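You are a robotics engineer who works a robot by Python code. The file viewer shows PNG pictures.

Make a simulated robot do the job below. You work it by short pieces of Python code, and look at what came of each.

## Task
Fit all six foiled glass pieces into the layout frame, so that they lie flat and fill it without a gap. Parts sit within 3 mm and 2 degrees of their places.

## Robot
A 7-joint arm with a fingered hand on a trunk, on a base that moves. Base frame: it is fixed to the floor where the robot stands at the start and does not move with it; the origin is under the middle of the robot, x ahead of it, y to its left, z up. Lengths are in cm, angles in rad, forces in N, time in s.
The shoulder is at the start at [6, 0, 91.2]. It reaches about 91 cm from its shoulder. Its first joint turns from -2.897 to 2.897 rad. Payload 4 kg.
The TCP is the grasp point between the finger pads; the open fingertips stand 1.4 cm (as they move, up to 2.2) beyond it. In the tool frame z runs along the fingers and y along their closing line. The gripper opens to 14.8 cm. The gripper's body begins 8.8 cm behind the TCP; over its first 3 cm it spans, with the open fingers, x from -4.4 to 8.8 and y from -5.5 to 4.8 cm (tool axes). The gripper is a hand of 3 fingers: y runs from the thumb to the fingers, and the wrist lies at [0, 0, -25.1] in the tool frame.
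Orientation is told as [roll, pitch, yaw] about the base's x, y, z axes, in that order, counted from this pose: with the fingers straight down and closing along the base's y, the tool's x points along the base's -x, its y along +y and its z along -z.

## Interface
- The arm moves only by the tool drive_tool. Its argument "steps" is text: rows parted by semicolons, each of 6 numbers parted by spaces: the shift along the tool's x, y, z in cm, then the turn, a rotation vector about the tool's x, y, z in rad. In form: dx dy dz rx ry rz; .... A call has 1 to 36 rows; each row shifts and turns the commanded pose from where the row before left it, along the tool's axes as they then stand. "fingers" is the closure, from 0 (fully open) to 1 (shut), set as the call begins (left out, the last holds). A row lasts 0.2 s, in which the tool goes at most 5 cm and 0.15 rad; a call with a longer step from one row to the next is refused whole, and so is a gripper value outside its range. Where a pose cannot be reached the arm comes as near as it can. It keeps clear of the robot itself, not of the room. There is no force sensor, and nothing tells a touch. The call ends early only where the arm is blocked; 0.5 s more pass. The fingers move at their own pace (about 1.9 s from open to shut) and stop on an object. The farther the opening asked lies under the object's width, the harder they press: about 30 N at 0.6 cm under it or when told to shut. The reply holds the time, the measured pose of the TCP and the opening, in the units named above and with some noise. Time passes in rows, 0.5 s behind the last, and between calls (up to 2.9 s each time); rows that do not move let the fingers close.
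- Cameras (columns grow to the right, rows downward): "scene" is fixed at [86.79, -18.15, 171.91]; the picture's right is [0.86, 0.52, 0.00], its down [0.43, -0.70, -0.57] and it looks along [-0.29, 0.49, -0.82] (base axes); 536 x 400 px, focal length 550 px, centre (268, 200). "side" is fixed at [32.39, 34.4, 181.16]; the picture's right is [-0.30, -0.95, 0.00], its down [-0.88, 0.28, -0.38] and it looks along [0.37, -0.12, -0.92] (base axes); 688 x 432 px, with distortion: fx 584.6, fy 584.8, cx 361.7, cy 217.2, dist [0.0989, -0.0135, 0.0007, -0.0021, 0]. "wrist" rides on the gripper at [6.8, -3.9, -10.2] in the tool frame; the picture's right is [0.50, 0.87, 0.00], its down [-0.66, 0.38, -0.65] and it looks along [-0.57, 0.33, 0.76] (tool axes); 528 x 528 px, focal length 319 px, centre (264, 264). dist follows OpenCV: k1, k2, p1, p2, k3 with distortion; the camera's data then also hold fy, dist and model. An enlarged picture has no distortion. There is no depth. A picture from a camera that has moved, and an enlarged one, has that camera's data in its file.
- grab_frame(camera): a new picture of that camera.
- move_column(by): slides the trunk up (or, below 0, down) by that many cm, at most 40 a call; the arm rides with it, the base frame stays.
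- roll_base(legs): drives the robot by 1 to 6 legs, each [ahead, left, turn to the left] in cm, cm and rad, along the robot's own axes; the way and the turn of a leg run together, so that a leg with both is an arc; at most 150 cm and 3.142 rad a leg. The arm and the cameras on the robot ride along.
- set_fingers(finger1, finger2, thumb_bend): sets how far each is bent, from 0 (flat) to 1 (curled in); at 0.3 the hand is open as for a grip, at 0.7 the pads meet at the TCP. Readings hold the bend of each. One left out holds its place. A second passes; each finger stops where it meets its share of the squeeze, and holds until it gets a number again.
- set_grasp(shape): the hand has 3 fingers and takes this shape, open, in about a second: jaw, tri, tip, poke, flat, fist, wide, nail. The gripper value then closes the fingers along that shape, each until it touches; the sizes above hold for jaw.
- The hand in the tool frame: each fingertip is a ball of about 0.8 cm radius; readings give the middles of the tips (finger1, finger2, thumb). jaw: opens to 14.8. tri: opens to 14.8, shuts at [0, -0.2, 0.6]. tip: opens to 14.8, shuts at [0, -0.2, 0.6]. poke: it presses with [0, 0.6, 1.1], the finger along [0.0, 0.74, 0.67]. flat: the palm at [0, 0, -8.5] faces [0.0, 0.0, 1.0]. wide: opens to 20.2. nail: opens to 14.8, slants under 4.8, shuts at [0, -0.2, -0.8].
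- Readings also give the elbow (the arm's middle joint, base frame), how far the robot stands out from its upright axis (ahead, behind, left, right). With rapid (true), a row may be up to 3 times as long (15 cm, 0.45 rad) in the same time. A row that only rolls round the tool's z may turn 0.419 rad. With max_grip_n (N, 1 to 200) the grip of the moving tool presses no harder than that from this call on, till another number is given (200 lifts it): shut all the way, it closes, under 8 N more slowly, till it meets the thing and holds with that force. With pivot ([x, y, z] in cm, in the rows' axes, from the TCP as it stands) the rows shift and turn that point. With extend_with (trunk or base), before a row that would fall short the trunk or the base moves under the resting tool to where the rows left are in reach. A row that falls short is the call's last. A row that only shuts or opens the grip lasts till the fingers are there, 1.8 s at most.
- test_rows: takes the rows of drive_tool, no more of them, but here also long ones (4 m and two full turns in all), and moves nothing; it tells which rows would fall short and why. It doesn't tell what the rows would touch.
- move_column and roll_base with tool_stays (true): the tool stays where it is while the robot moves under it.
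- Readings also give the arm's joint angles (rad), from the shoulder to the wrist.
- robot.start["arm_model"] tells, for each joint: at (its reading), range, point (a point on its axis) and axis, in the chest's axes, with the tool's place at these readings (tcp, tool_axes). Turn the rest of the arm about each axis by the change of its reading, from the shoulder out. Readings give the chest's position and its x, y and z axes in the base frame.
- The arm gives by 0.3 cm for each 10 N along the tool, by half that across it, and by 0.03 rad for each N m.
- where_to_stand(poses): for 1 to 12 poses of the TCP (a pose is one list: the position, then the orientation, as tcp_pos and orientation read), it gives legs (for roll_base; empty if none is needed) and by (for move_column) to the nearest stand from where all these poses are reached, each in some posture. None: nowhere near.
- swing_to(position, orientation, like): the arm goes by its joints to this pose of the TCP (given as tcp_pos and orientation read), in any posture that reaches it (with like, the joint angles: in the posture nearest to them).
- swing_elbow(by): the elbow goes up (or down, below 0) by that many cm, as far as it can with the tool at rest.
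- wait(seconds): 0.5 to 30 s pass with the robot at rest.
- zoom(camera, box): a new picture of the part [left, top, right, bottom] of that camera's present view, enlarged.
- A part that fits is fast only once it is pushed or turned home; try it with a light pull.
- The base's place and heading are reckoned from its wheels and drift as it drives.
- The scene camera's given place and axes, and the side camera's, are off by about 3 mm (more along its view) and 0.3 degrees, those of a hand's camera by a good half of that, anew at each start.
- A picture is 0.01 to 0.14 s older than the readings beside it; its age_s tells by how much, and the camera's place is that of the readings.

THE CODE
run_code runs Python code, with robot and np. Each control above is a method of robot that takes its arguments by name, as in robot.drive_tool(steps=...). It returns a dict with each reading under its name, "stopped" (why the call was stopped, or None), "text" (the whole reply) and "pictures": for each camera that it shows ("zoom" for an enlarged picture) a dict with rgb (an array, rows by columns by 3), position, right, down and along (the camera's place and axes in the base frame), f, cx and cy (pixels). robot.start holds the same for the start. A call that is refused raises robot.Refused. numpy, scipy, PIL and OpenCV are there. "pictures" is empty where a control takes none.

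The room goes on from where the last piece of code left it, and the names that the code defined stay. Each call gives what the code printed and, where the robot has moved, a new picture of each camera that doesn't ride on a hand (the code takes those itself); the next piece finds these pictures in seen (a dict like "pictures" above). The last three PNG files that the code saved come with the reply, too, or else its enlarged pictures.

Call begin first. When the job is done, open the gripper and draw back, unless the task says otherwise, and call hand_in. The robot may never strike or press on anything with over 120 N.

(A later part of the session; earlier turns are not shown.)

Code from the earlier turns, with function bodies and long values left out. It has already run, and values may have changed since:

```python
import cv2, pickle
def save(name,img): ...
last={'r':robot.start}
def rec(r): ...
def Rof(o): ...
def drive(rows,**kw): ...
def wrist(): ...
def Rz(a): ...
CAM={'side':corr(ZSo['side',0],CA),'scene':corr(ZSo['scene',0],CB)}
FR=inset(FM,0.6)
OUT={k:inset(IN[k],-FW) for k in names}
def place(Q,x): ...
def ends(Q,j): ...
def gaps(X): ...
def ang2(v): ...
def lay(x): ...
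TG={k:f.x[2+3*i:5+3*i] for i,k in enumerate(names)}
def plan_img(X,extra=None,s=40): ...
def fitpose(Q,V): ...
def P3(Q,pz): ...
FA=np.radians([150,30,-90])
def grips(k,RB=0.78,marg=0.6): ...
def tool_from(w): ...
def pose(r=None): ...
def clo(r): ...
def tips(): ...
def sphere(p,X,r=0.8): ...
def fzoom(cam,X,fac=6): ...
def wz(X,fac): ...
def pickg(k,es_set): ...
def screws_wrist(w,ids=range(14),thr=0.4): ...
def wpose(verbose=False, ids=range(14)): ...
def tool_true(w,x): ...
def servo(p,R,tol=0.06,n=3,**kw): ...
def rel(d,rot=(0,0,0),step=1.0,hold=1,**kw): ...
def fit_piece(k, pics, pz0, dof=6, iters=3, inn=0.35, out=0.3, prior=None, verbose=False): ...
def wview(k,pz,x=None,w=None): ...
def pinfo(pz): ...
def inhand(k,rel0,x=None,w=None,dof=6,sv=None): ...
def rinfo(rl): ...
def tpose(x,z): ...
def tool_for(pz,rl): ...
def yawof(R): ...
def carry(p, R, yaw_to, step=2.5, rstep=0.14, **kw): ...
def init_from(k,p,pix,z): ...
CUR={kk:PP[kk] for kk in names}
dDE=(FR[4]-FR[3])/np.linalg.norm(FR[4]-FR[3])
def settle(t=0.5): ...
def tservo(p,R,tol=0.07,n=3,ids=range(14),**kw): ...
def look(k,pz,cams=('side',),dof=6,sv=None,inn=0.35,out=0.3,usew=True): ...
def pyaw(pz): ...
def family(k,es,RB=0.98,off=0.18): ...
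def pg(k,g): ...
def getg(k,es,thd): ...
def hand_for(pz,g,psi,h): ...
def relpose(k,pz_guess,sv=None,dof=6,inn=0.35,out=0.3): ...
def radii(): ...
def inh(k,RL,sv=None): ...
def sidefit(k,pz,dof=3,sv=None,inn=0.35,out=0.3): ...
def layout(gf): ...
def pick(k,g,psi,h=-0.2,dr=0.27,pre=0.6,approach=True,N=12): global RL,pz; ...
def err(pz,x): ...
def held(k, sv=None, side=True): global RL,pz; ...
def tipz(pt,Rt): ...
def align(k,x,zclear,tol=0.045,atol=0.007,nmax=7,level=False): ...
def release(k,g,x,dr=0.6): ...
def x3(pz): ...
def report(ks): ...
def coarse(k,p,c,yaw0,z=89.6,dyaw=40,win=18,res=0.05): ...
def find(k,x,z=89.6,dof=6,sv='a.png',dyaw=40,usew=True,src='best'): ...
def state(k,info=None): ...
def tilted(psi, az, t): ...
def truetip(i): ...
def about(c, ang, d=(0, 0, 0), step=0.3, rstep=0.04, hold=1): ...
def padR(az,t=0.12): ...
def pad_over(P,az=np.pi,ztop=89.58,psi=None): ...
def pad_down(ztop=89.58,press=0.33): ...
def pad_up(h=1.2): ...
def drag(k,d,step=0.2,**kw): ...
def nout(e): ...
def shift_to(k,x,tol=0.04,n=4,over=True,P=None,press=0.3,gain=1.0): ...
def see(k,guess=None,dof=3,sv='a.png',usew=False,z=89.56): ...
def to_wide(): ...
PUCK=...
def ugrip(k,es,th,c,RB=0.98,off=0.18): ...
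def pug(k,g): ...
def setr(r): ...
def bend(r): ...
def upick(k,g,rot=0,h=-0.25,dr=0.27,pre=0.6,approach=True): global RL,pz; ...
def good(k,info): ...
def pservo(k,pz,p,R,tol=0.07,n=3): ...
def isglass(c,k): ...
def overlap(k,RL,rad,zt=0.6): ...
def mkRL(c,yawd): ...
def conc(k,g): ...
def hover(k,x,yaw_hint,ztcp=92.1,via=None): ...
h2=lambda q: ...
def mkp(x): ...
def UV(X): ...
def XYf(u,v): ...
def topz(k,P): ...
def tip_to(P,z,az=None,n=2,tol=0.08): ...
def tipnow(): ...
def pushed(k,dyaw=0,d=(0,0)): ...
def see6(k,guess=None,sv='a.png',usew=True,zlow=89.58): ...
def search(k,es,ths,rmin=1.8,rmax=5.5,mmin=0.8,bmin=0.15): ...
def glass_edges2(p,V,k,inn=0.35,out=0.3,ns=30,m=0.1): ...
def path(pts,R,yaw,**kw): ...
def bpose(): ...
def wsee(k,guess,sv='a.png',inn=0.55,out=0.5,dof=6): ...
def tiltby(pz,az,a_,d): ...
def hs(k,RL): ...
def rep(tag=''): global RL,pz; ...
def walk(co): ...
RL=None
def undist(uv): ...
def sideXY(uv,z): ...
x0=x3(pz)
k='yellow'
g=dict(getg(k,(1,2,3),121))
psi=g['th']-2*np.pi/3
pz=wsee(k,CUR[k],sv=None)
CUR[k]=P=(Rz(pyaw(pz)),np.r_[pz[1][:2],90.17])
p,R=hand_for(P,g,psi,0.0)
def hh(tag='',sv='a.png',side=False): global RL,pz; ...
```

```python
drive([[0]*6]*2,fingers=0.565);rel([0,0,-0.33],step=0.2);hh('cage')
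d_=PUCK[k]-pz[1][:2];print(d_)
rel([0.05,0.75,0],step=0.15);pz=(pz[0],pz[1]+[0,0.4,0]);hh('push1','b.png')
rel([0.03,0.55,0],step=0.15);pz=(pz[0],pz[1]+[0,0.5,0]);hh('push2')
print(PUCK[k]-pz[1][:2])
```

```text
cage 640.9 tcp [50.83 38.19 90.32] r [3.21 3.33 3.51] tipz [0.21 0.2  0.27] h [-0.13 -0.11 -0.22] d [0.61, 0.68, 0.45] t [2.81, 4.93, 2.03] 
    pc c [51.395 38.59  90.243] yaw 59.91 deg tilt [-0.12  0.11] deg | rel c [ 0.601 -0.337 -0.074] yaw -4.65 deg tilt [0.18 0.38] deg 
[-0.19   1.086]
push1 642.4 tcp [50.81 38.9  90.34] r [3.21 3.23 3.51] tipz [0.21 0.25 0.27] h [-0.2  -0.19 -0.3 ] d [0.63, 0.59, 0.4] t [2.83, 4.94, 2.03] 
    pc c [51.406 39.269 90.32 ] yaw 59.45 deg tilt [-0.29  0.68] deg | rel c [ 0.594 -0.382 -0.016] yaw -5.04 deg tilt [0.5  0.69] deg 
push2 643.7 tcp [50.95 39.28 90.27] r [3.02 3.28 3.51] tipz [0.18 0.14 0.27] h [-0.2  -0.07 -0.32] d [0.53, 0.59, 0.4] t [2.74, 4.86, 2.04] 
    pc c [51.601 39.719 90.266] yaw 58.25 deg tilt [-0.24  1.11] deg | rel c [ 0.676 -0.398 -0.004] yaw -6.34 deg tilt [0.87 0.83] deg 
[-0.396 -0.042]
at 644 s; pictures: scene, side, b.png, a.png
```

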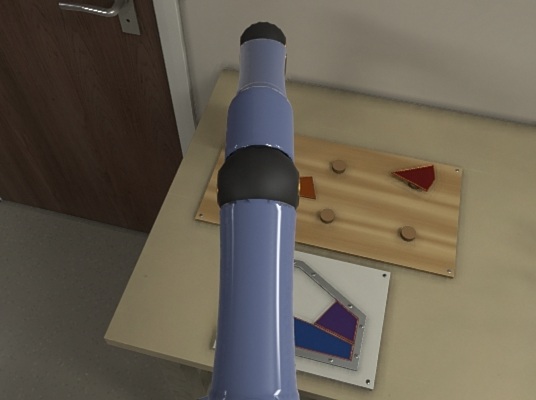

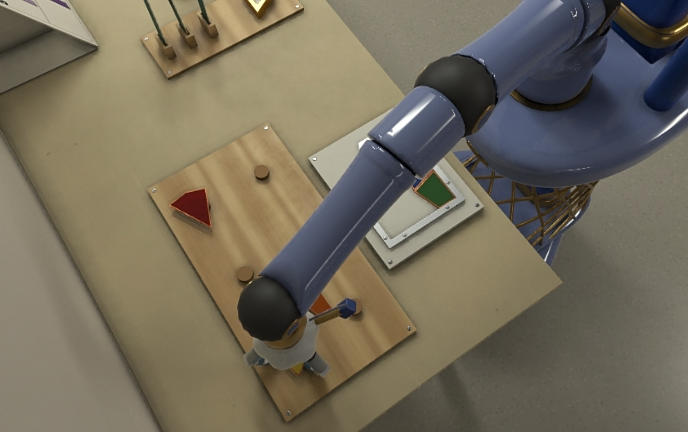

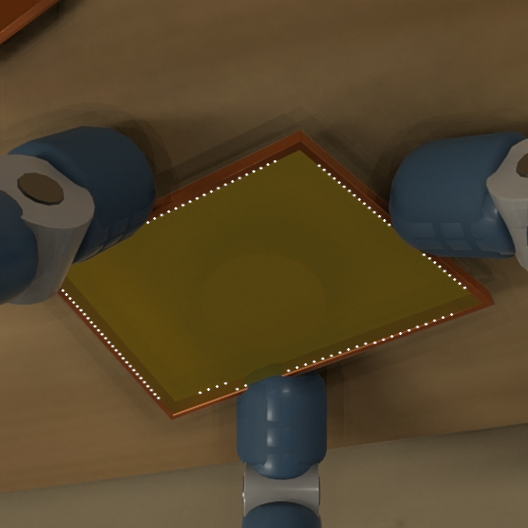

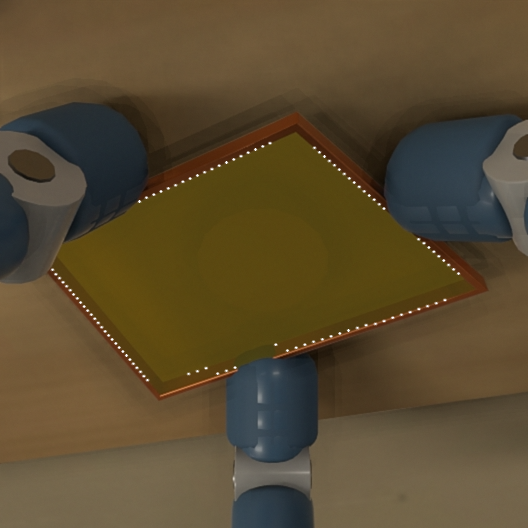

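```python
drive([[0]*6]*3,max_grip_n=3);hh('3N','b.png')
drive([[0]*6]*4,fingers=0.51);hh('open')
print(PUCK[k]-pz[1][:2]);print(last['r']['text'][:220])
```

```text
3N 644.8 tcp [50.95 39.33 90.16] r [3.35 3.49 3.67] tipz [0.02 0.2  0.2 ] h [-0.1  -0.16 -0.31] d [0.85, 0.79, 0.62] t [2.78, 4.96, 2.05] 
    pc c [51.578 39.778 90.203] yaw 58.99 deg tilt [-0.29  1.28] deg | rel c [ 0.672 -0.375  0.042] yaw -5.55 deg tilt [1.1 0.9] deg 
open 646.3 tcp [50.94 39.29 90.36] r [3.98 3.89 4.13] tipz [0.58 0.55 0.65] h [-0.37 -0.34 -0.61] d [1.49, 1.11, 1.0] t [2.96, 5.14, 1.79] 
    pc c [51.57  39.773 90.211] yaw 59.50 deg tilt [-1.24  0.41] deg | rel c [ 0.709 -0.358 -0.147] yaw -5.04 deg tilt [0.03 1.57] deg 
[-0.365 -0.097]
time_s: 646.3
tcp_pos: [50.94, 39.35, 90.25]
orientation: [0.005, -0.002, 1.126]
width: 7.21
shape: nail
bend: [0.53, 0.53, 0.52]
fingertips: [[3.44, 2.0, 0.58], [-3.38, 1.93, 0.55], [-0.01, -4.13, 0.65]]
joint angles: [
at 646 s; pictures: scene, side, b.png, a.png
```

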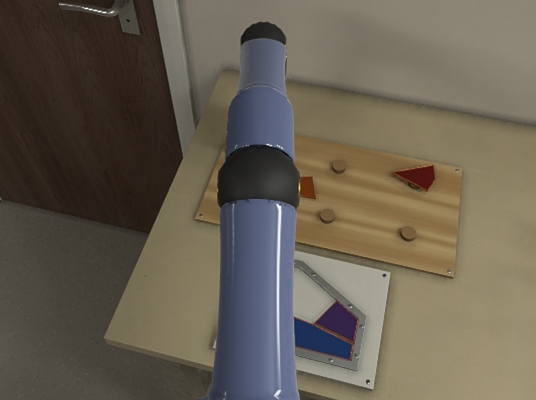

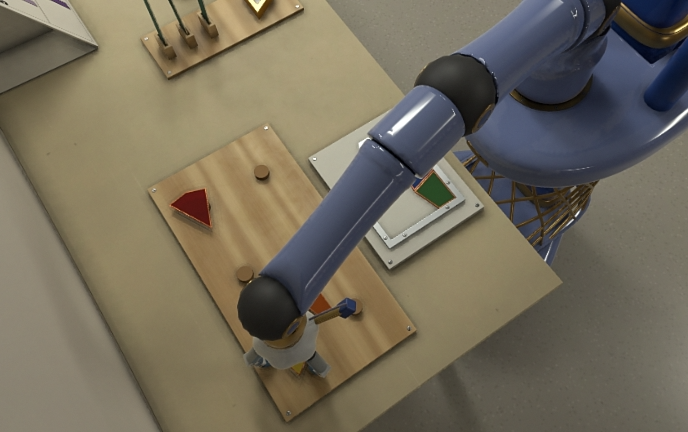

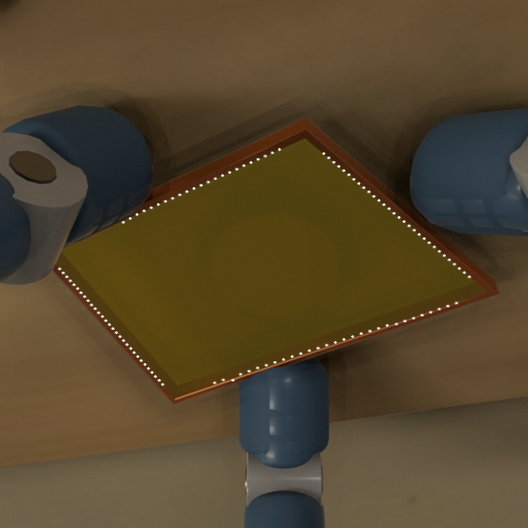

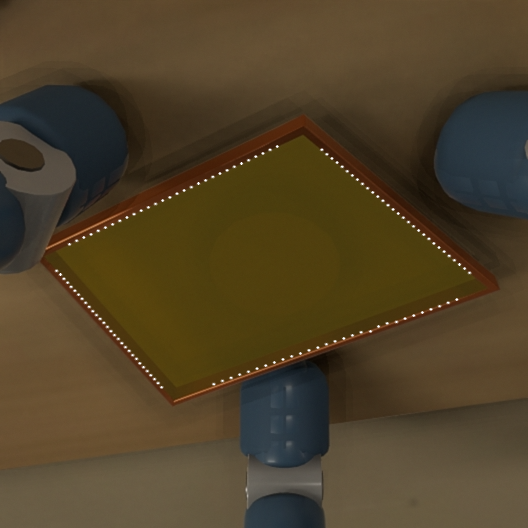

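```python
rel([0,0,0.6],step=0.3,hold=2);hh('raised')
CUR[k]=P=(Rz(pyaw(pz)),np.array([51.57,39.77,90.17]));p,R=hand_for(P,g,psi,0.0)
print(pservo(k,P,np.r_[p[:2],90.85],R,n=1,tol=0.01));print(pservo(k,P,np.r_[p[:2],90.52],R,n=3));pz=P;hh('ready')
drive([[0]*6]*4,fingers=1.0,max_grip_n=4);hh('shut','b.png')
drive([[0]*6]*1);hh('shut2','b.png')
```

```text
raised 647.4 tcp [50.96 39.47 90.71] r [4.28 4.33 4.37] tipz [0.53 0.65 0.62] h [ 0.14 -0.02 -0.12] d [1.77, 1.49, 1.18] t [3.08, 5.35, 1.64] 
    pc c [51.605 39.959 90.116] yaw 59.53 deg tilt [-1.36  0.26] deg | rel c [ 0.722 -0.373 -0.59 ] yaw -5.00 deg tilt [-0.3  1.4] deg 
(array([-0.071,  0.043,  0.005]), {'n': [[30, 30, 30, 29]], 'med': 0.0047})
(array([-0.043,  0.009, -0.013]), {'n': [[30, 30, 30, 29]], 'med': 0.0053})
ready 649.8 tcp [51.27 39.44 90.52] r [4.34 4.35 4.37] tipz [0.63 0.55 0.62] h [-0.11 -0.12 -0.3 ] d [1.41, 1.36, 1.36] t [3.28, 5.95, 1.58] 
    pc c [51.625 39.765 90.102] yaw 59.68 deg tilt [-1.31  0.36] deg | rel c [ 0.459 -0.151 -0.415] yaw -0.76 deg tilt [-0.67  1.38] deg 
shut 653.3 tcp [51.26 39.45 90.52] r [0.57 0.73 0.77] tipz [-0.58 -0.55 -0.84] h [1.11 1.05 1.31] d [-2.01, -1.83, -1.69] t [1.71, 4.14, 3.41] 
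    pc c [51.653 39.81  90.024] yaw 59.33 deg tilt [-2.5   0.38] deg | rel c [ 0.511 -0.165 -0.489] yaw -1.16 deg tilt [-1.19  2.41] deg {'n': [[12, 15, 14, 1]], 'med': 0.0016}
shut2 653.6 tcp [51.25 39.45 90.5 ] r [0.57 0.71 0.77] tipz [-0.58 -0.6  -0.84] h [0.91 0.92 1.15] d [-2.07, -1.79, -1.77] t [1.78, 4.19, 3.39] 
    pc c [51.62  39.728 90.188] yaw 59.87 deg tilt [-0.73  0.38] deg | rel c [ 0.428 -0.185 -0.314] yaw -0.63 deg tilt [-0.31  0.87] deg {'n': [[15, 15, 13, 3]], 'med': 0.0014}
at 654 s; pictures: scene, side, a.png, b.png
```

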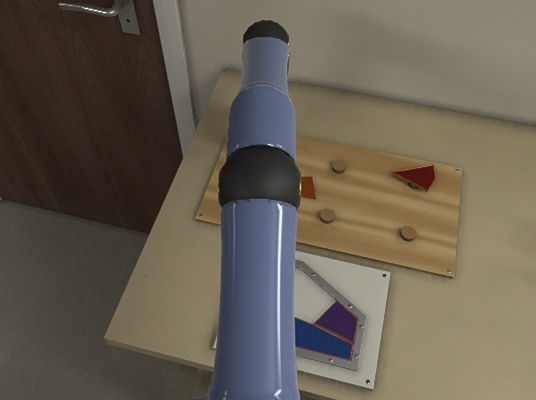

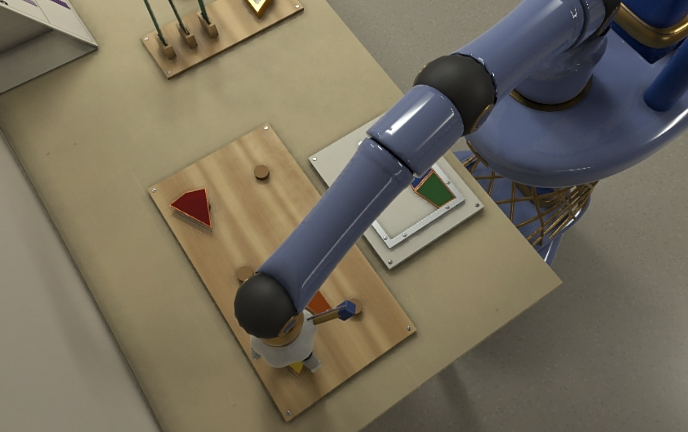

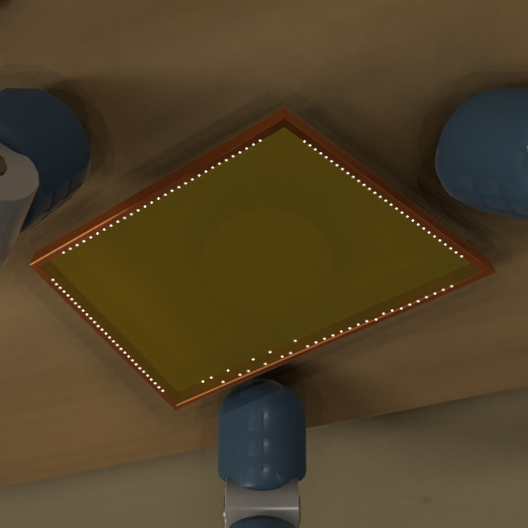

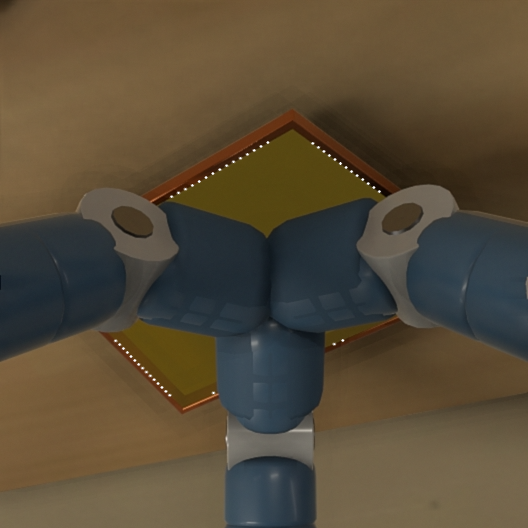

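```python
rel([0,0,1.8],step=0.5)
drive([[0]*6]*3,fingers=0.53,max_grip_n=12);pz=P;hh('open')
CUR[k]=P=(Rz(pyaw(pz)+0.008),np.array([51.57,39.77,90.17]));p,R=hand_for(P,g,psi,0.0)
print(pservo(k,P,np.r_[p[:2],92.0],R,n=2));rel([0,0,-1.2],step=0.4)
print(pservo(k,P,np.r_[p[:2],90.6],R,n=2));pz=P
drive([[0]*6]*3,fingers=0.555,max_grip_n=4);hh('pre')
print(pservo(k,P,np.r_[p[:2],90.25],R,n=3));pz=P;hh('ready')
drive([[0]*6]*3,fingers=0.66,max_grip_n=4);hh('shut','b.png')
```

```text
open 656.5 tcp [51.38 39.58 92.29] r [4.31 4.2  4.22] tipz [0.45 0.51 0.53] h [1.93 1.82 1.63] d [1.35, 1.23, 1.29] t [3.13, 5.87, 1.6] 
    pc c [51.689 39.874 90.006] yaw 59.56 deg tilt [-1.46  0.72] deg | rel c [ 0.421 -0.126 -2.284] yaw -0.95 deg tilt [-0.35  1.72] deg 
(array([ 0.004, -0.01 ,  0.006]), {'n': [[30, 30, 30, 29]], 'med': 0.0055})
(array([ 0.039, -0.006,  0.009]), {'n': [[30, 30, 30, 28]], 'med': 0.005})
pre 661.0 tcp [51.22 39.47 90.64] r [3.68 3.72 3.95] tipz [0.32 0.29 0.26] h [0.17 0.18 0.14] d [0.79, 0.93, 0.96] t [2.99, 5.5, 1.73] 
    pc c [51.573 39.75  90.188] yaw 58.33 deg tilt [-0.53  0.21] deg | rel c [ 0.417 -0.17  -0.45 ] yaw -2.68 deg tilt [-0.25  0.77] deg 
(array([ 0.053,  0.02 , -0.005]), {'n': [[30, 30, 30, 30]], 'med': 0.0052})
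ready 662.6 tcp [51.38 39.5  90.28] r [4.01 4.06 4.1 ] tipz [0.32 0.25 0.29] h [-0.14 -0.08 -0.28] d [1.09, 1.15, 1.11] t [2.89, 5.77, 1.54] 
    pc c [51.637 39.786 90.16 ] yaw 57.94 deg tilt [-1.09  0.72] deg | rel c [ 0.378 -0.084 -0.116] yaw -3.11 deg tilt [-0.07  1.48] deg 
shut 664.3 tcp [51.33 39.48 90.26] r [3.06 3.29 3.61] tipz [-0.86 -0.78 -0.33] h [0.75 0.68 0.51] d [0.62, 0.7, 0.41] t [2.58, 4.69, 1.87] 
    pc c [51.982 39.862 90.254] yaw 53.46 deg tilt [ 3.04 -1.19] deg | rel c [ 0.649 -0.387 -0.007] yaw -7.60 deg tilt [ 0.23 -3.05] deg
at 664 s; pictures: scene, side, a.png, b.png
```

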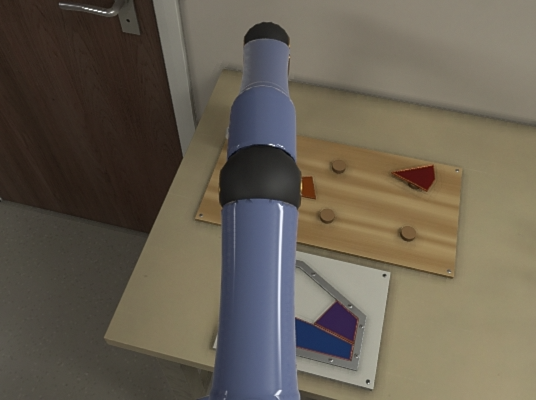

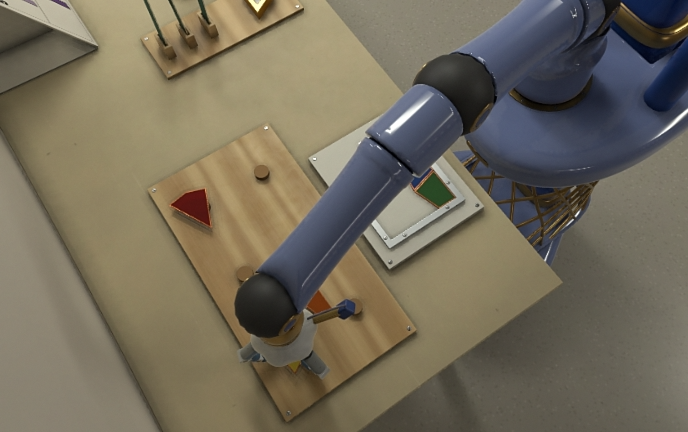

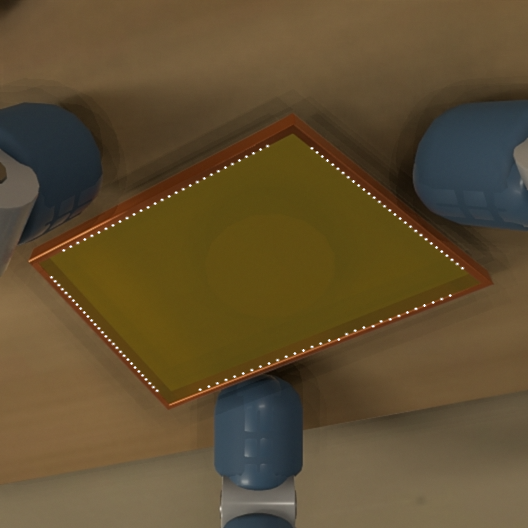

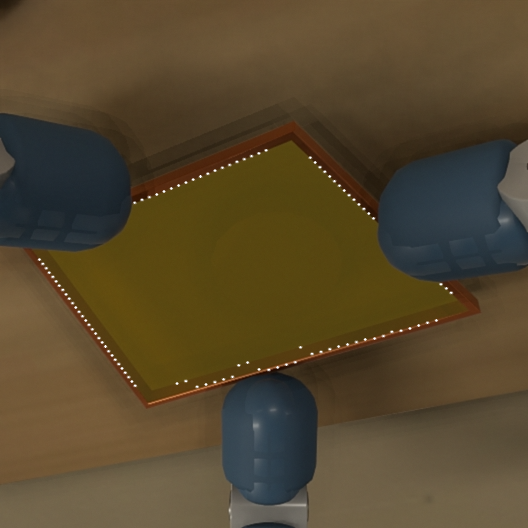

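```python
rel([0,0,-0.16],step=0.08,hold=0);hh('-0.16')
rel([0,0,-0.16],step=0.08,hold=0);hh('-0.32','b.png')
```

```text
-0.16 665.2 tcp [51.34 39.43 90.24] r [3.06 3.26 3.61] tipz [-0.86 -0.74 -0.33] h [0.55 0.6  0.53] d [0.67, 0.65, 0.42] t [2.69, 4.73, 2.0] 
    pc c [52.046 39.82  90.273] yaw 54.56 deg tilt [ 5.09 -0.65] deg | rel c [ 0.686 -0.432  0.036] yaw -6.52 deg tilt [ 1.8  -4.71] deg 
-0.32 665.9 tcp [51.38 39.55 90.06] r [3.06 3.33 3.61] tipz [-0.81 -0.83 -0.33] h [0.34 0.6  0.5 ] d [0.63, 0.75, 0.41] t [2.69, 4.73, 1.99] 
    pc c [52.064 39.914 90.175] yaw 54.95 deg tilt [ 6.46 -0.32] deg | rel c [ 0.653 -0.424  0.117] yaw -6.14 deg tilt [ 2.65 -5.69] deg
at 666 s; pictures: scene, side, a.png, b.png
```

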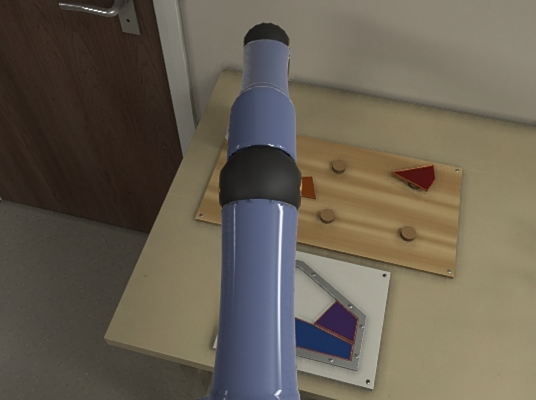

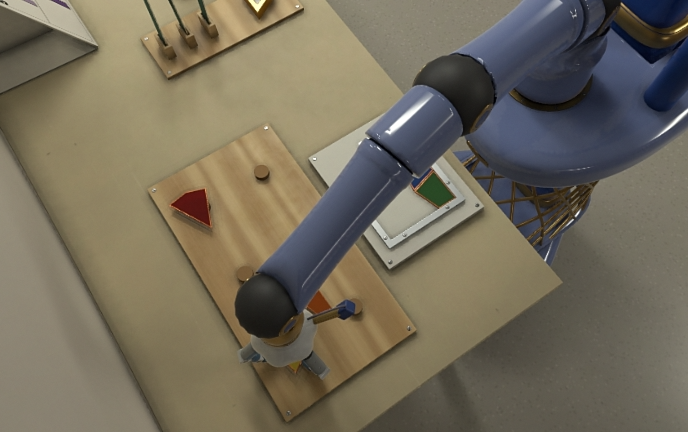

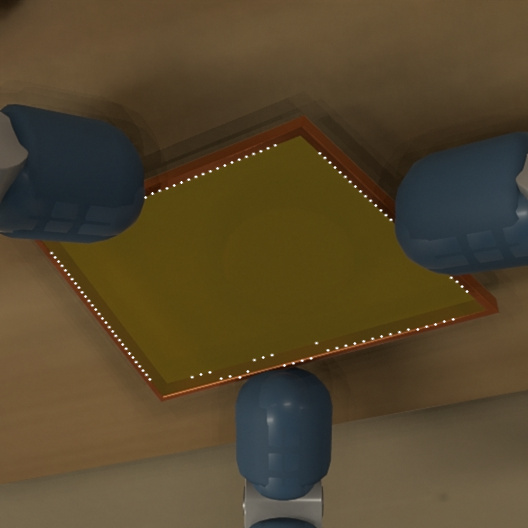

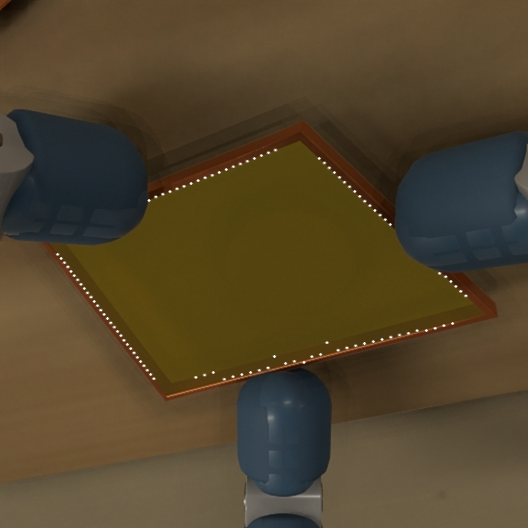

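```python
az=np.radians(95);rv=np.array([-np.sin(az),np.cos(az),0])*0.035
rel([0,0,-0.15],rot=rv,step=0.08,hold=1);hh('dip','b.png')
rel([0,0,0],rot=-rv,step=0.08,hold=0);hh('level','b.png')
rel([0,0,0.8],step=0.3,hold=0);pz=(pz[0],pz[1]+[0,0,0.4]);hh('lift')
settle(2.0);hh('2s')
```

```text
dip 666.5 tcp [51.38 39.47 89.99] r [3.06 3.11 3.47] tipz [-0.81 -0.79 -0.45] h [0.3  0.41 0.47] d [0.6, 0.51, 0.34] t [2.68, 4.76, 2.09] 
    pc c [52.044 39.837 90.228] yaw 54.88 deg tilt [5.18 0.68] deg | rel c [ 0.64  -0.409  0.247] yaw -6.10 deg tilt [ 1.37 -5.28] deg 
level 667.1 tcp [51.25 39.51 90.02] r [3.06 3.21 3.47] tipz [-0.81 -0.83 -0.45] h [0.1  0.43 0.46] d [0.66, 0.62, 0.34] t [2.68, 4.68, 2.15] 
    pc c [51.967 39.903 90.308] yaw 54.82 deg tilt [ 7.12 -0.14] deg | rel c [ 0.686 -0.437  0.292] yaw -6.15 deg tilt [ 3.31 -6.41] deg 
lift 668.0 tcp [51.37 39.48 90.59] r [3.06 3.18 3.59] tipz [-0.81 -0.84 -0.36] h [1.39 0.4  0.72] d [0.35, 0.68, 0.4] t [2.83, 4.91, 2.01] 
    pc c [52.044 39.822 90.509] yaw 55.38 deg tilt [ -2.7  -10.65] deg | rel c [ 0.624 -0.428 -0.08 ] yaw -5.66 deg tilt [-10.77  -2.92] deg 
2s 670.0 tcp [51.37 39.5  90.59] r [3.06 3.18 3.59] tipz [-0.81 -0.84 -0.36] h [1.39 0.39 0.72] d [0.35, 0.68, 0.4] t [2.83, 4.92, 2.01] 
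    pc c [52.041 39.837 90.514] yaw 55.46 deg tilt [ -2.66 -10.77] deg | rel c [ 0.625 -0.427 -0.079] yaw -5.58 deg tilt [-10.84  -2.99] deg
at 670 s; pictures: scene, side, b.png, a.png
```

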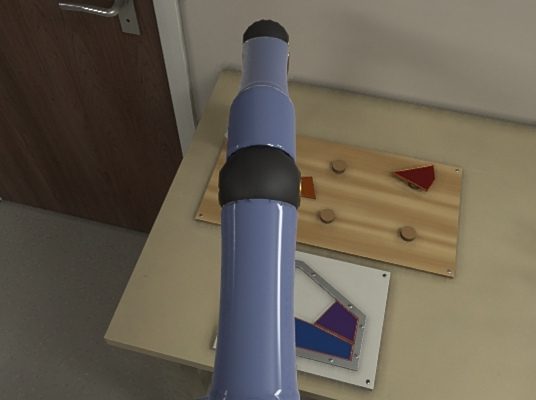

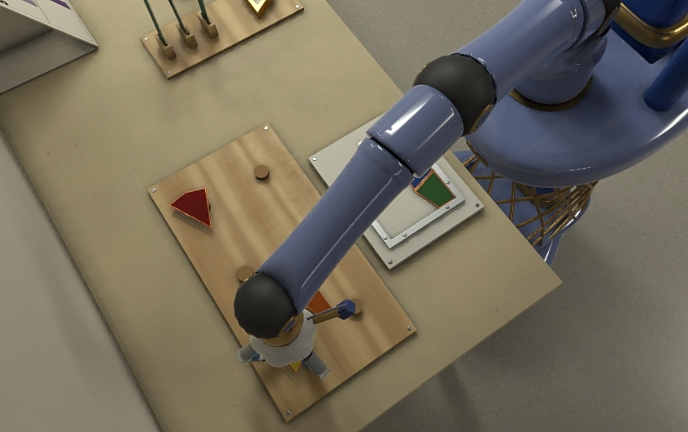

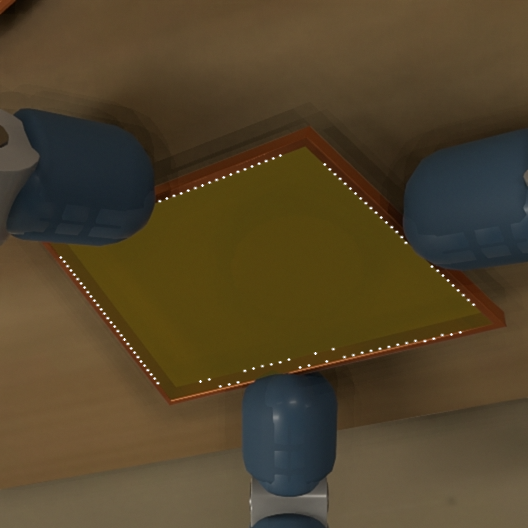

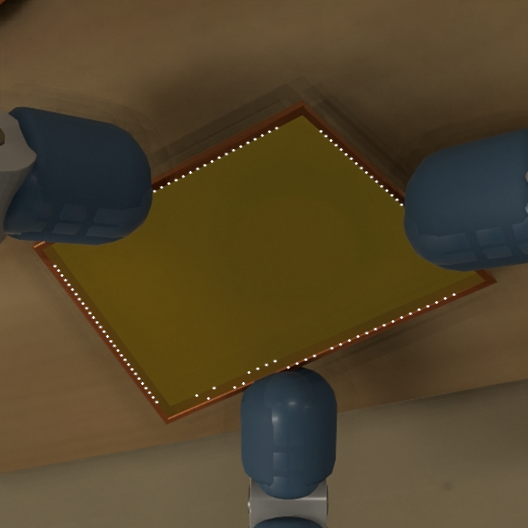

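```python
rel([0,0,-0.3],step=0.1,hold=0);hh('down')
drive([[0]*6]*3,fingers=0.56,max_grip_n=4);hh('open')
rel([0,0,0.4],step=0.2,fingers=0.5);hh('open2')
rel([0,0,3.5],step=1.0);pz=wsee(k,pz)
CUR[k]=(Rz(pyaw(pz)),np.r_[pz[1][:2],90.17])
def segd(P,a,b):
    t=np.clip(((P-a)@(b-a))/((b-a)@(b-a)),0,1);return np.linalg.norm(P-a-t[:,None]*(b-a),axis=1)
def polyd(P,Q):
    P=np.atleast_2d(P);d=np.min([segd(P,Q[i],Q[(i+1)%len(Q)]) for i in range(len(Q))],0)
    ins=np.array([cv2.pointPolygonTest(Q.astype(np.float32),(float(a),float(b)),False)>0 for a,b in P]);return np.where(ins,-d,d)
def dens(Q,n=12): return np.vstack([Q[i]+np.linspace(0,1,n,endpoint=False)[:,None]*(Q[(i+1)%len(Q)]-Q[i]) for i in range(len(Q))])
def clear(P,ks): return np.min([-polyd(P,FR)]+[polyd(P,place(OUT[q],x3(CUR[q]))) for q in ks],0)
done=['green','purple','blue']
nDE=np.array([dDE[1],-dDE[0]])
for s_ in (2.2,2.6,3.0,3.4,3.8,4.2):
    for n_ in (0.2,0.5,0.8):
        x=np.r_[TG[k][:2]-s_*dDE+n_*nDE,TG[k][2]]
        B_=g['c']+(g['r']+0.55)*np.c_[np.cos(g['th']+FA),np.sin(g['th']+FA)]
        print(s_,n_,'piece',clear(dens(place(OUT[k],x)),done).min().round(2),'tips',clear(place(B_,x),done).round(2))
```

```text
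down 670.9 tcp [51.27 39.53 90.38] r [3.06 3.18 3.59] tipz [-0.81 -0.84 -0.36] h [0.93 0.45 0.67] d [0.5, 0.69, 0.39] t [2.84, 4.81, 2.08] 
    pc c [51.978 39.854 90.39 ] yaw 55.38 deg tilt [ 1.53 -6.76] deg | rel c [ 0.628 -0.466  0.014] yaw -5.68 deg tilt [-5.33 -4.76] deg 
open 672.7 tcp [51.27 39.52 90.38] r [4.07 4.06 4.06] tipz [0.09 0.21 0.19] h [ 0.21  0.05 -0.03] d [1.55, 1.29, 0.9] t [3.07, 5.31, 1.9] 
    pc c [51.976 39.905 90.147] yaw 56.89 deg tilt [-1.19  0.41] deg | rel c [ 0.681 -0.432 -0.229] yaw -4.16 deg tilt [-0.37  1.08] deg 
open2 673.6 tcp [51.33 39.45 90.75] r [4.57 4.5  4.49] tipz [0.6  0.6  0.57] h [ 0.1   0.03 -0.04] d [2.05, 1.64, 1.34] t [3.25, 5.43, 1.7] 
    pc c [52.016 39.909 90.141] yaw 56.85 deg tilt [-1.3   0.31] deg | rel c [ 0.736 -0.379 -0.606] yaw -4.12 deg tilt [-0.49  1.1 ] deg 
yellow c [51.994 39.821 90.191] yaw 56.75 deg tilt [-1.43  1.05] deg {'n': [[28, 29, 30, 30]], 'med': 0.0045} z [90.17 90.31 90.23 90.07] to puck [-0.79 -0.14] tool [51.28 39.47 94.3 ]
2.2 0.2 piece 0.36 tips [ 1.01 -0.17  1.61]
2.2 0.5 piece 0.51 tips [ 1.01 -0.39  1.87]
2.2 0.8 piece 0.23 tips [ 1.01 -0.6   2.13]
2.6 0.2 piece 0.36 tips [ 1.41 -0.18  1.41]
2.6 0.5 piece 0.66 tips [ 1.41 -0.38  1.66]
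2.6 0.8 piece 0.38 tips [ 1.41 -0.58  1.92]
3.0 0.2 piece 0.36 tips [1.81 0.12 1.2 ]
3.0 0.5 piece 0.66 tips [ 1.81 -0.08  1.46]
3.0 0.8 piece 0.53 tips [ 1.81 -0.28  1.72]
3.4 0.2 piece 0.3 tips [1.94 0.42 1.  ]
3.4 0.5 piece 0.56 tips [2.21 0.22 1.26]
3.4 0.8 piece 0.68 tips [2.21 0.02 1.52]
3.8 0.2 piece 0.09 tips [1.94 0.72 0.8 ]
3.8 0.5 piece 0.35 tips [2.24 0.52 1.05]
3.8 0.8 piece 0.61 tips [2.54 0.32 1.31]
4.2 0.2 piece -0.11 tips [1.94 1.02 0.59]
4.2 0.5 piece 0.15 tips [2.24 0.82 0.85]
4.2 0.8 piece 0.41 tips [2.54 0.62 1.11]
at 675 s; pictures: scene, side, a.png
```

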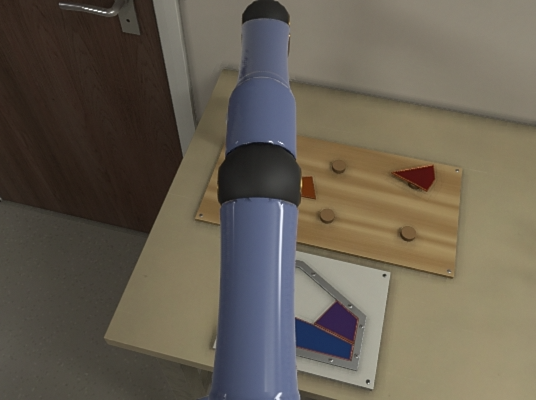

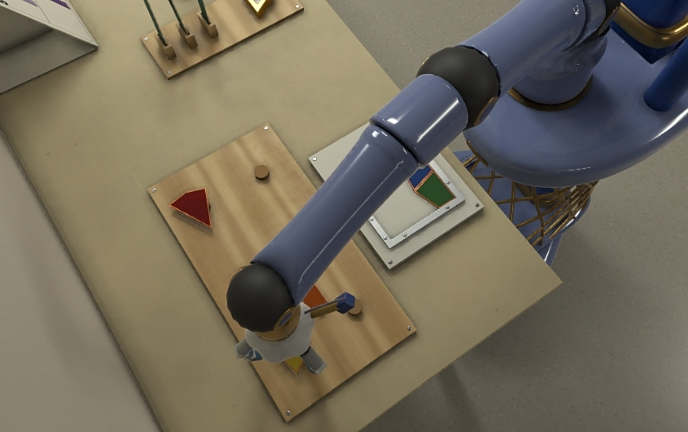

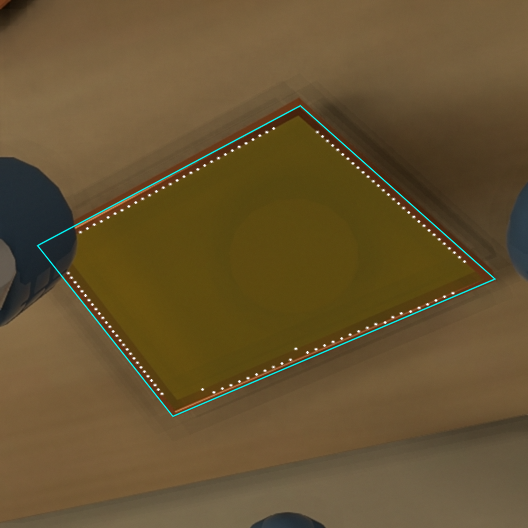

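```python
rec(robot.set_grasp(shape='jaw'))
drive([[0]*6]*2,fingers=clo(g['r']+0.7),max_grip_n=12)
CUR[k]=P=(Rz(np.radians(57.3)),np.array([51.98,39.84,90.17]));p,R=hand_for(P,g,psi,-0.2)
carry(p+[0,0,2.2],R,psi+pyaw(P),step=1.0)
print(pservo(k,P,p+[0,0,1.8],R,n=2,tol=0.1));rel([0,0,-1.8],step=0.45)
print(pservo(k,P,p,R,n=4));pz=P;hh('ready')
drive([[0]*6]*2,fingers=clo(3.0),max_grip_n=4);hh('shut')
drive([[0]*6]*1);hh('shut2','b.png')
```

```text
(array([ 0.001, -0.032, -0.014]), {'n': [[30, 30, 30, 30]], 'med': 0.0048})
(array([-0.031, -0.014,  0.038]), {'n': [[30, 30, 30, 28]], 'med': 0.0049})
ready 681.3 tcp [51.55 39.6  90.63] r [4.52 4.49 4.56] tipz [0.64 0.52 0.64] h [-0.05  0.02 -0.22] d [1.56, 1.41, 1.53] t [3.38, 6.09, 1.45] 
    pc c [51.909 39.929 90.116] yaw 56.89 deg tilt [-1.19  0.34] deg | rel c [ 0.47  -0.126 -0.511] yaw -1.12 deg tilt [-0.35  1.23] deg 
shut 682.6 tcp [51.55 39.58 90.66] r [3.37 3.66 3.37] tipz [0.48 0.61 0.57] h [-0.04 -0.01 -0.18] d [0.63, 0.78, 0.52] t [2.83, 5.41, 2.15] 
    pc c [51.982 39.952 90.178] yaw 55.77 deg tilt [-0.27  1.94] deg | rel c [ 0.543 -0.17  -0.482] yaw -2.25 deg tilt [1.51 1.32] deg 
shut2 682.9 tcp [51.56 39.59 90.66] r [3.39 3.45 3.37] tipz [0.55 0.61 0.57] h [-0.1  -0.06 -0.17] d [0.65, 0.63, 0.52] t [2.82, 5.29, 2.14] 
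    pc c [51.994 39.955 90.187] yaw 55.73 deg tilt [-0.31  1.37] deg | rel c [ 0.537 -0.176 -0.473] yaw -2.28 deg tilt [1.01 1.06] deg
at 683 s; pictures: scene, side, a.png, b.png
```

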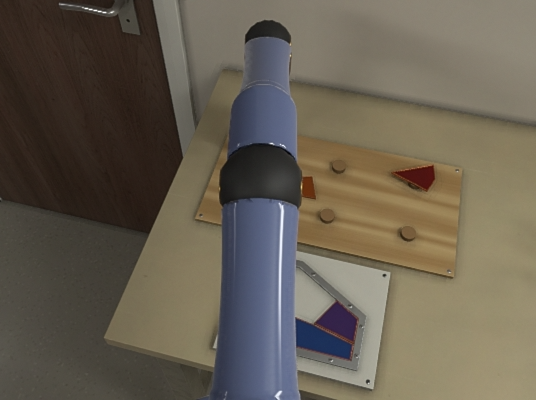

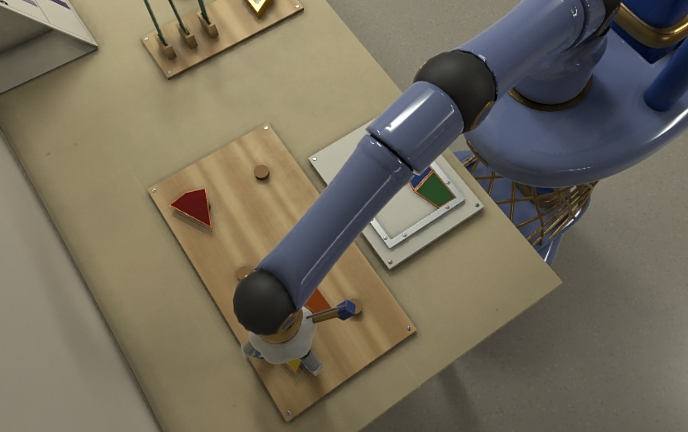

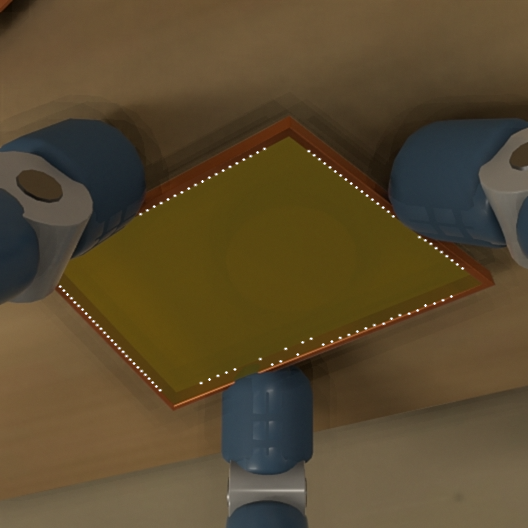

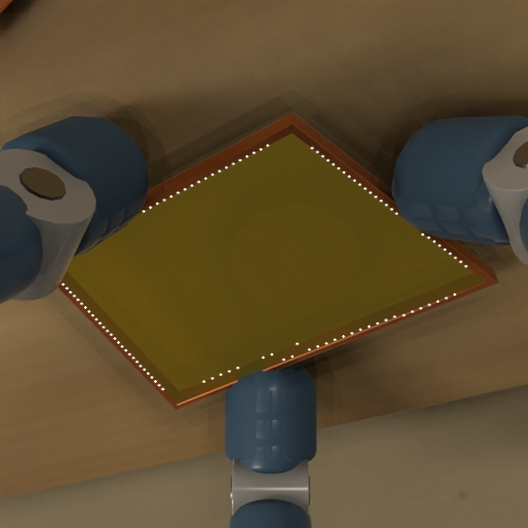

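```python
drive([[0]*6]*2,fingers=clo(4.35),max_grip_n=3);hh('open')
CUR[k]=P=(Rz(pyaw(pz)+0.008),np.array([51.98,39.84,90.17]));p,R=hand_for(P,g,psi,-0.33)
print(pservo(k,P,p,R,n=4,tol=0.06));pz=P;hh('ready')
drive([[0]*6]*3,fingers=clo(3.0),max_grip_n=2.5);hh('shut')
drive([[0]*6]*1);hh('shut2','b.png')
```

```text
open 684.3 tcp [51.55 39.59 90.67] r [4.43 4.36 4.42] tipz [0.6  0.56 0.6 ] h [ 0.05  0.03 -0.13] d [1.69, 1.31, 1.46] t [3.11, 5.81, 1.65] 
    pc c [51.998 40.001 90.107] yaw 55.98 deg tilt [-1.27  0.29] deg | rel c [ 0.584 -0.164 -0.564] yaw -2.03 deg tilt [-0.42  1.3 ] deg 
(array([ 0.054, -0.039,  0.042]), {'n': [[30, 30, 30, 28]], 'med': 0.0054})
ready 686.6 tcp [51.79 39.52 90.34] r [4.43 4.36 4.42] tipz [0.6  0.56 0.6 ] h [-0.14 -0.15 -0.3 ] d [1.51, 1.25, 1.52] t [3.09, 6.05, 1.54] 
    pc c [52.065 39.876 89.954] yaw 55.98 deg tilt [-1.19  0.33] deg | rel c [ 0.446 -0.038 -0.387] yaw -1.02 deg tilt [-0.39  1.16] deg 
shut 687.8 tcp [51.77 39.53 90.32] r [3.53 3.53 3.55] tipz [0.59 0.63 0.61] h [-0.31 -0.28 -0.39] d [0.69, 0.74, 0.62] t [2.72, 5.46, 1.88] 
    pc c [52.096 39.798 90.033] yaw 54.46 deg tilt [-0.5   1.19] deg | rel c [ 0.402 -0.129 -0.287] yaw -2.56 deg tilt [0.7  1.03] deg 
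shut2 688.1 tcp [51.77 39.53 90.33] r [3.43 3.53 3.55] tipz [0.63 0.63 0.61] h [-0.38 -0.29 -0.41] d [0.58, 0.77, 0.59] t [2.77, 5.42, 1.88] 
    pc c [52.124 39.781 90.062] yaw 54.17 deg tilt [-0.44  1.24] deg | rel c [ 0.403 -0.162 -0.268] yaw -2.85 deg tilt [0.78 1.01] deg
at 688 s; pictures: scene, side, a.png, b.png
```

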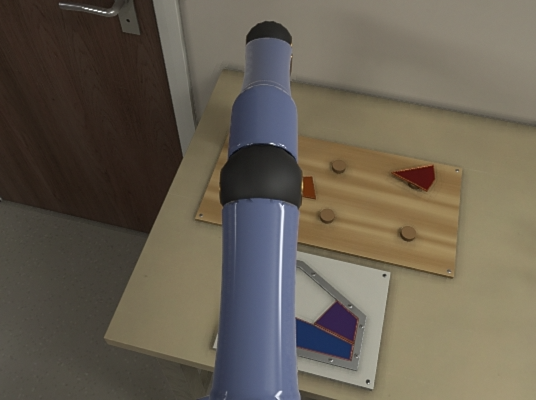

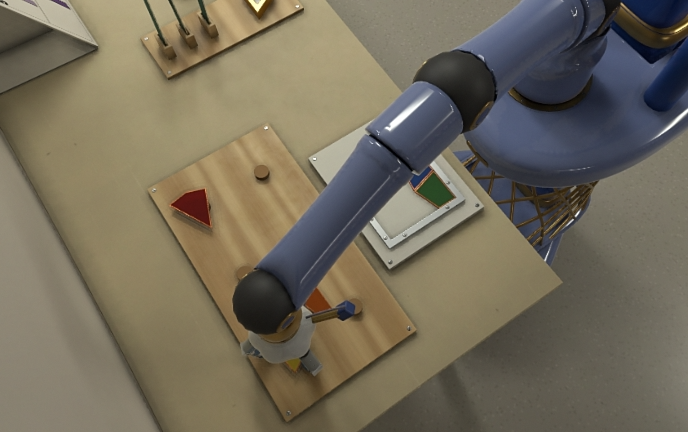

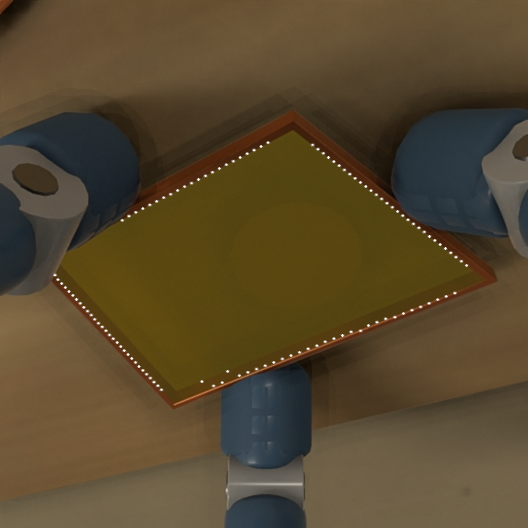

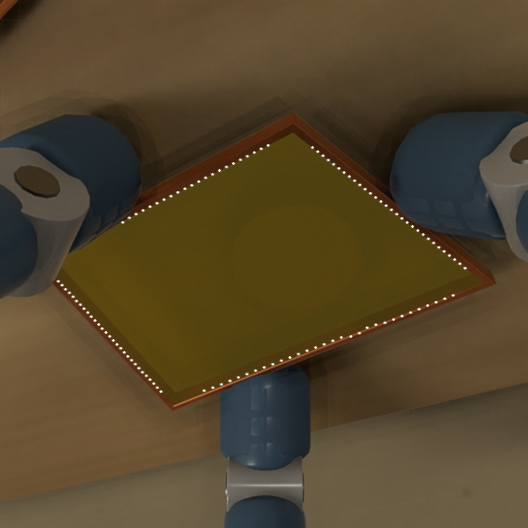

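```python
def hr(tag='',sv='a.png'):
    global pz
    p0,R_=pose();pz=(R_@RL[0],R_@RL[1]+p0);return hh(tag,sv)
def drift():
    return np.degrees(np.linalg.norm((RL0[0].T@RL[0])[:2,2])),RL[1][2]-RL0[1][2]
RL0=RL
rel([0,0,0.45],step=0.25,hold=0);hr('lift')
rel(np.r_[PUCK[k]-np.array([52.0,39.8]),0],step=0.4,hold=0);hr('centred')
for i in range(3):
    if drift()[0]>4 or abs(drift()[1])>0.25: print('drift',drift());break
    about(np.r_[PUCK[k],90],0.29,rstep=0.06,hold=0);hr('turn%d'%i)
print(drift())
```

```text
lift 688.8 tcp [51.72 39.67 90.91] r [3.43 3.57 3.55] tipz [0.63 0.62 0.61] h [-0.34 -0.28 -0.38] d [0.6, 0.78, 0.59] t [2.77, 5.45, 1.9] 
    pc c [52.086 39.926 90.621] yaw 54.18 deg tilt [-0.32  0.86] deg | rel c [ 0.415 -0.164 -0.289] yaw -2.80 deg tilt [0.51 0.89] deg 
centred 689.8 tcp [51.06 39.42 90.81] r [3.43 3.57 3.55] tipz [0.63 0.62 0.61] h [-0.36 -0.28 -0.39] d [0.59, 0.79, 0.59] t [2.77, 5.45, 1.89] 
    pc c [51.421 39.673 90.528] yaw 54.13 deg tilt [-0.44  0.98] deg | rel c [ 0.41  -0.167 -0.279] yaw -2.82 deg tilt [0.59 0.9 ] deg 
turn0 691.1 tcp [51.17 39.5  90.95] r [3.43 3.57 3.55] tipz [0.63 0.62 0.61] h [-0.31 -0.3  -0.33] d [0.61, 0.75, 0.63] t [2.76, 5.45, 1.92] 
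    pc c [51.428 39.88  90.64 ] yaw 71.13 deg tilt [-0.4   0.11] deg | rel c [ 0.435 -0.146 -0.307] yaw -2.54 deg tilt [-0.07  0.38] deg 
turn1 692.5 tcp [50.99 39.5  91.  ] r [3.43 3.57 3.55] tipz [0.63 0.62 0.61] h [-0.15 -0.27 -0.23] d [0.66, 0.69, 0.69] t [2.73, 5.42, 1.96] 
    pc c [51.106 39.989 90.603] yaw 87.96 deg tilt [-0.53 -1.08] deg | rel c [ 0.491 -0.113 -0.395] yaw -2.42 deg tilt [-1.2   0.36] deg 
turn2 693.8 tcp [51.29 39.36 90.95] r [3.43 3.57 3.55] tipz [0.63 0.62 0.61] h [-0.15 -0.24 -0.25] d [0.66, 0.7, 0.68] t [2.73, 5.41, 1.95] 
    pc c [51.266 39.859 90.551] yaw 104.15 deg tilt [-0.63 -1.  ] deg | rel c [ 0.488 -0.12  -0.4  ] yaw -2.58 deg tilt [-0.98  0.75] deg 
(np.float64(1.7743828255494853), np.float64(0.13197758061229853))
at 694 s; pictures: scene, side, a.png
```

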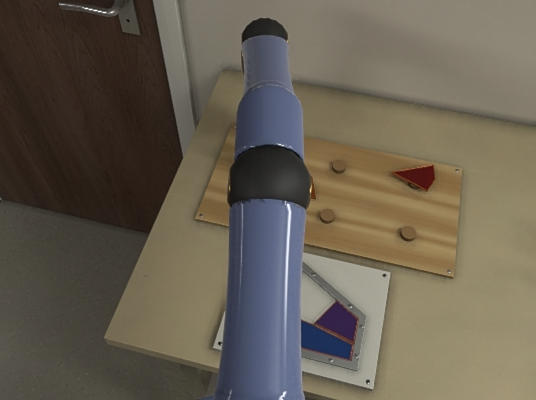

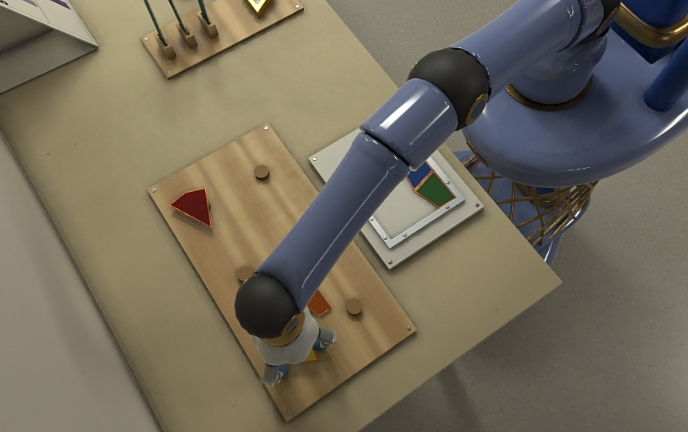

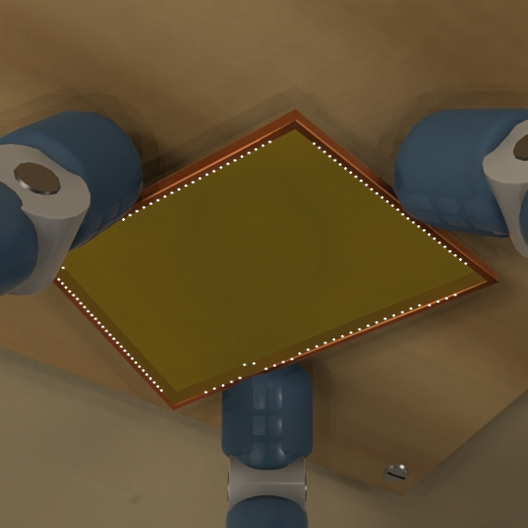

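```python
xl=np.r_[TG[k][:2]-3.0*dDE+0.6*nDE,TG[k][2]]
rel([0,0,0.9],step=0.45,hold=0)
p0,R_=pose();yw=yawof(R_);Rl=Rof([0,0,yw]);pt_=np.r_[xl[:2]-(Rl@RL[1])[:2],91.85]
carry(np.r_[(p0[:2]+pt_[:2])/2,91.85],Rl,yw,step=1.8);ok=hr('mid')
carry(pt_,Rl,yw,step=1.8);ok=hr('over')
print(drift())
align(k,xl,89.72,tol=0.12,atol=0.012,nmax=3)
hr('aligned')
```

```text
mid 697.7 tcp [61.04 27.67 91.79] r [3.43 3.54 3.55] tipz [0.59 0.59 0.61] h [-0.32 -0.32 -0.38] d [0.6, 0.71, 0.63] t [2.79, 5.48, 1.92] 
    pc c [61.054 28.126 91.531] yaw 104.76 deg tilt [-0.34 -0.21] deg | rel c [ 0.434 -0.147 -0.258] yaw -2.53 deg tilt [0.08 0.39] deg 
over 700.8 tcp [71.06 16.11 91.49] r [3.47 3.49 3.55] tipz [0.48 0.69 0.61] h [-0.28 -0.42 -0.38] d [0.66, 0.69, 0.64] t [2.78, 5.36, 1.9] 
    pc c [71.061 16.583 91.25 ] yaw 103.84 deg tilt [-0.32  0.72] deg | rel c [ 0.457 -0.136 -0.242] yaw -2.97 deg tilt [0.7  0.04] deg 
(np.float64(0.9743250499261943), np.float64(-0.02604334285524615))
  700.8 err [ 0.023 -0.071] 1.04 dz -0.38 z 91.49 tilt [-0.1  0.3] relz 0.3 5 179 0.0076
  701.6 err [0.087 0.062] 0.47 dz -0.11 z 91.18 tilt [ 0.2 -0. ] relz 0.33 8 177 0.0072
  702.0 err [ 0.028 -0.016] -0.18 dz 0.03 z 91.03 tilt [ 0.6 -0.2] relz 0.33 8 180 0.0073
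aligned 702.0 tcp [71.   16.05 91.26] r [3.47 3.49 3.55] tipz [0.48 0.69 0.61] h [-0.28 -0.41 -0.38] d [0.65, 0.69, 0.64] t [2.78, 5.36, 1.9] 
    pc c [70.987 16.521 91.022] yaw 104.88 deg tilt [-0.33  0.71] deg | rel c [ 0.454 -0.136 -0.239] yaw -2.99 deg tilt [0.75 0.07] deg
at 702 s; pictures: scene, side, c.png, a.png
```

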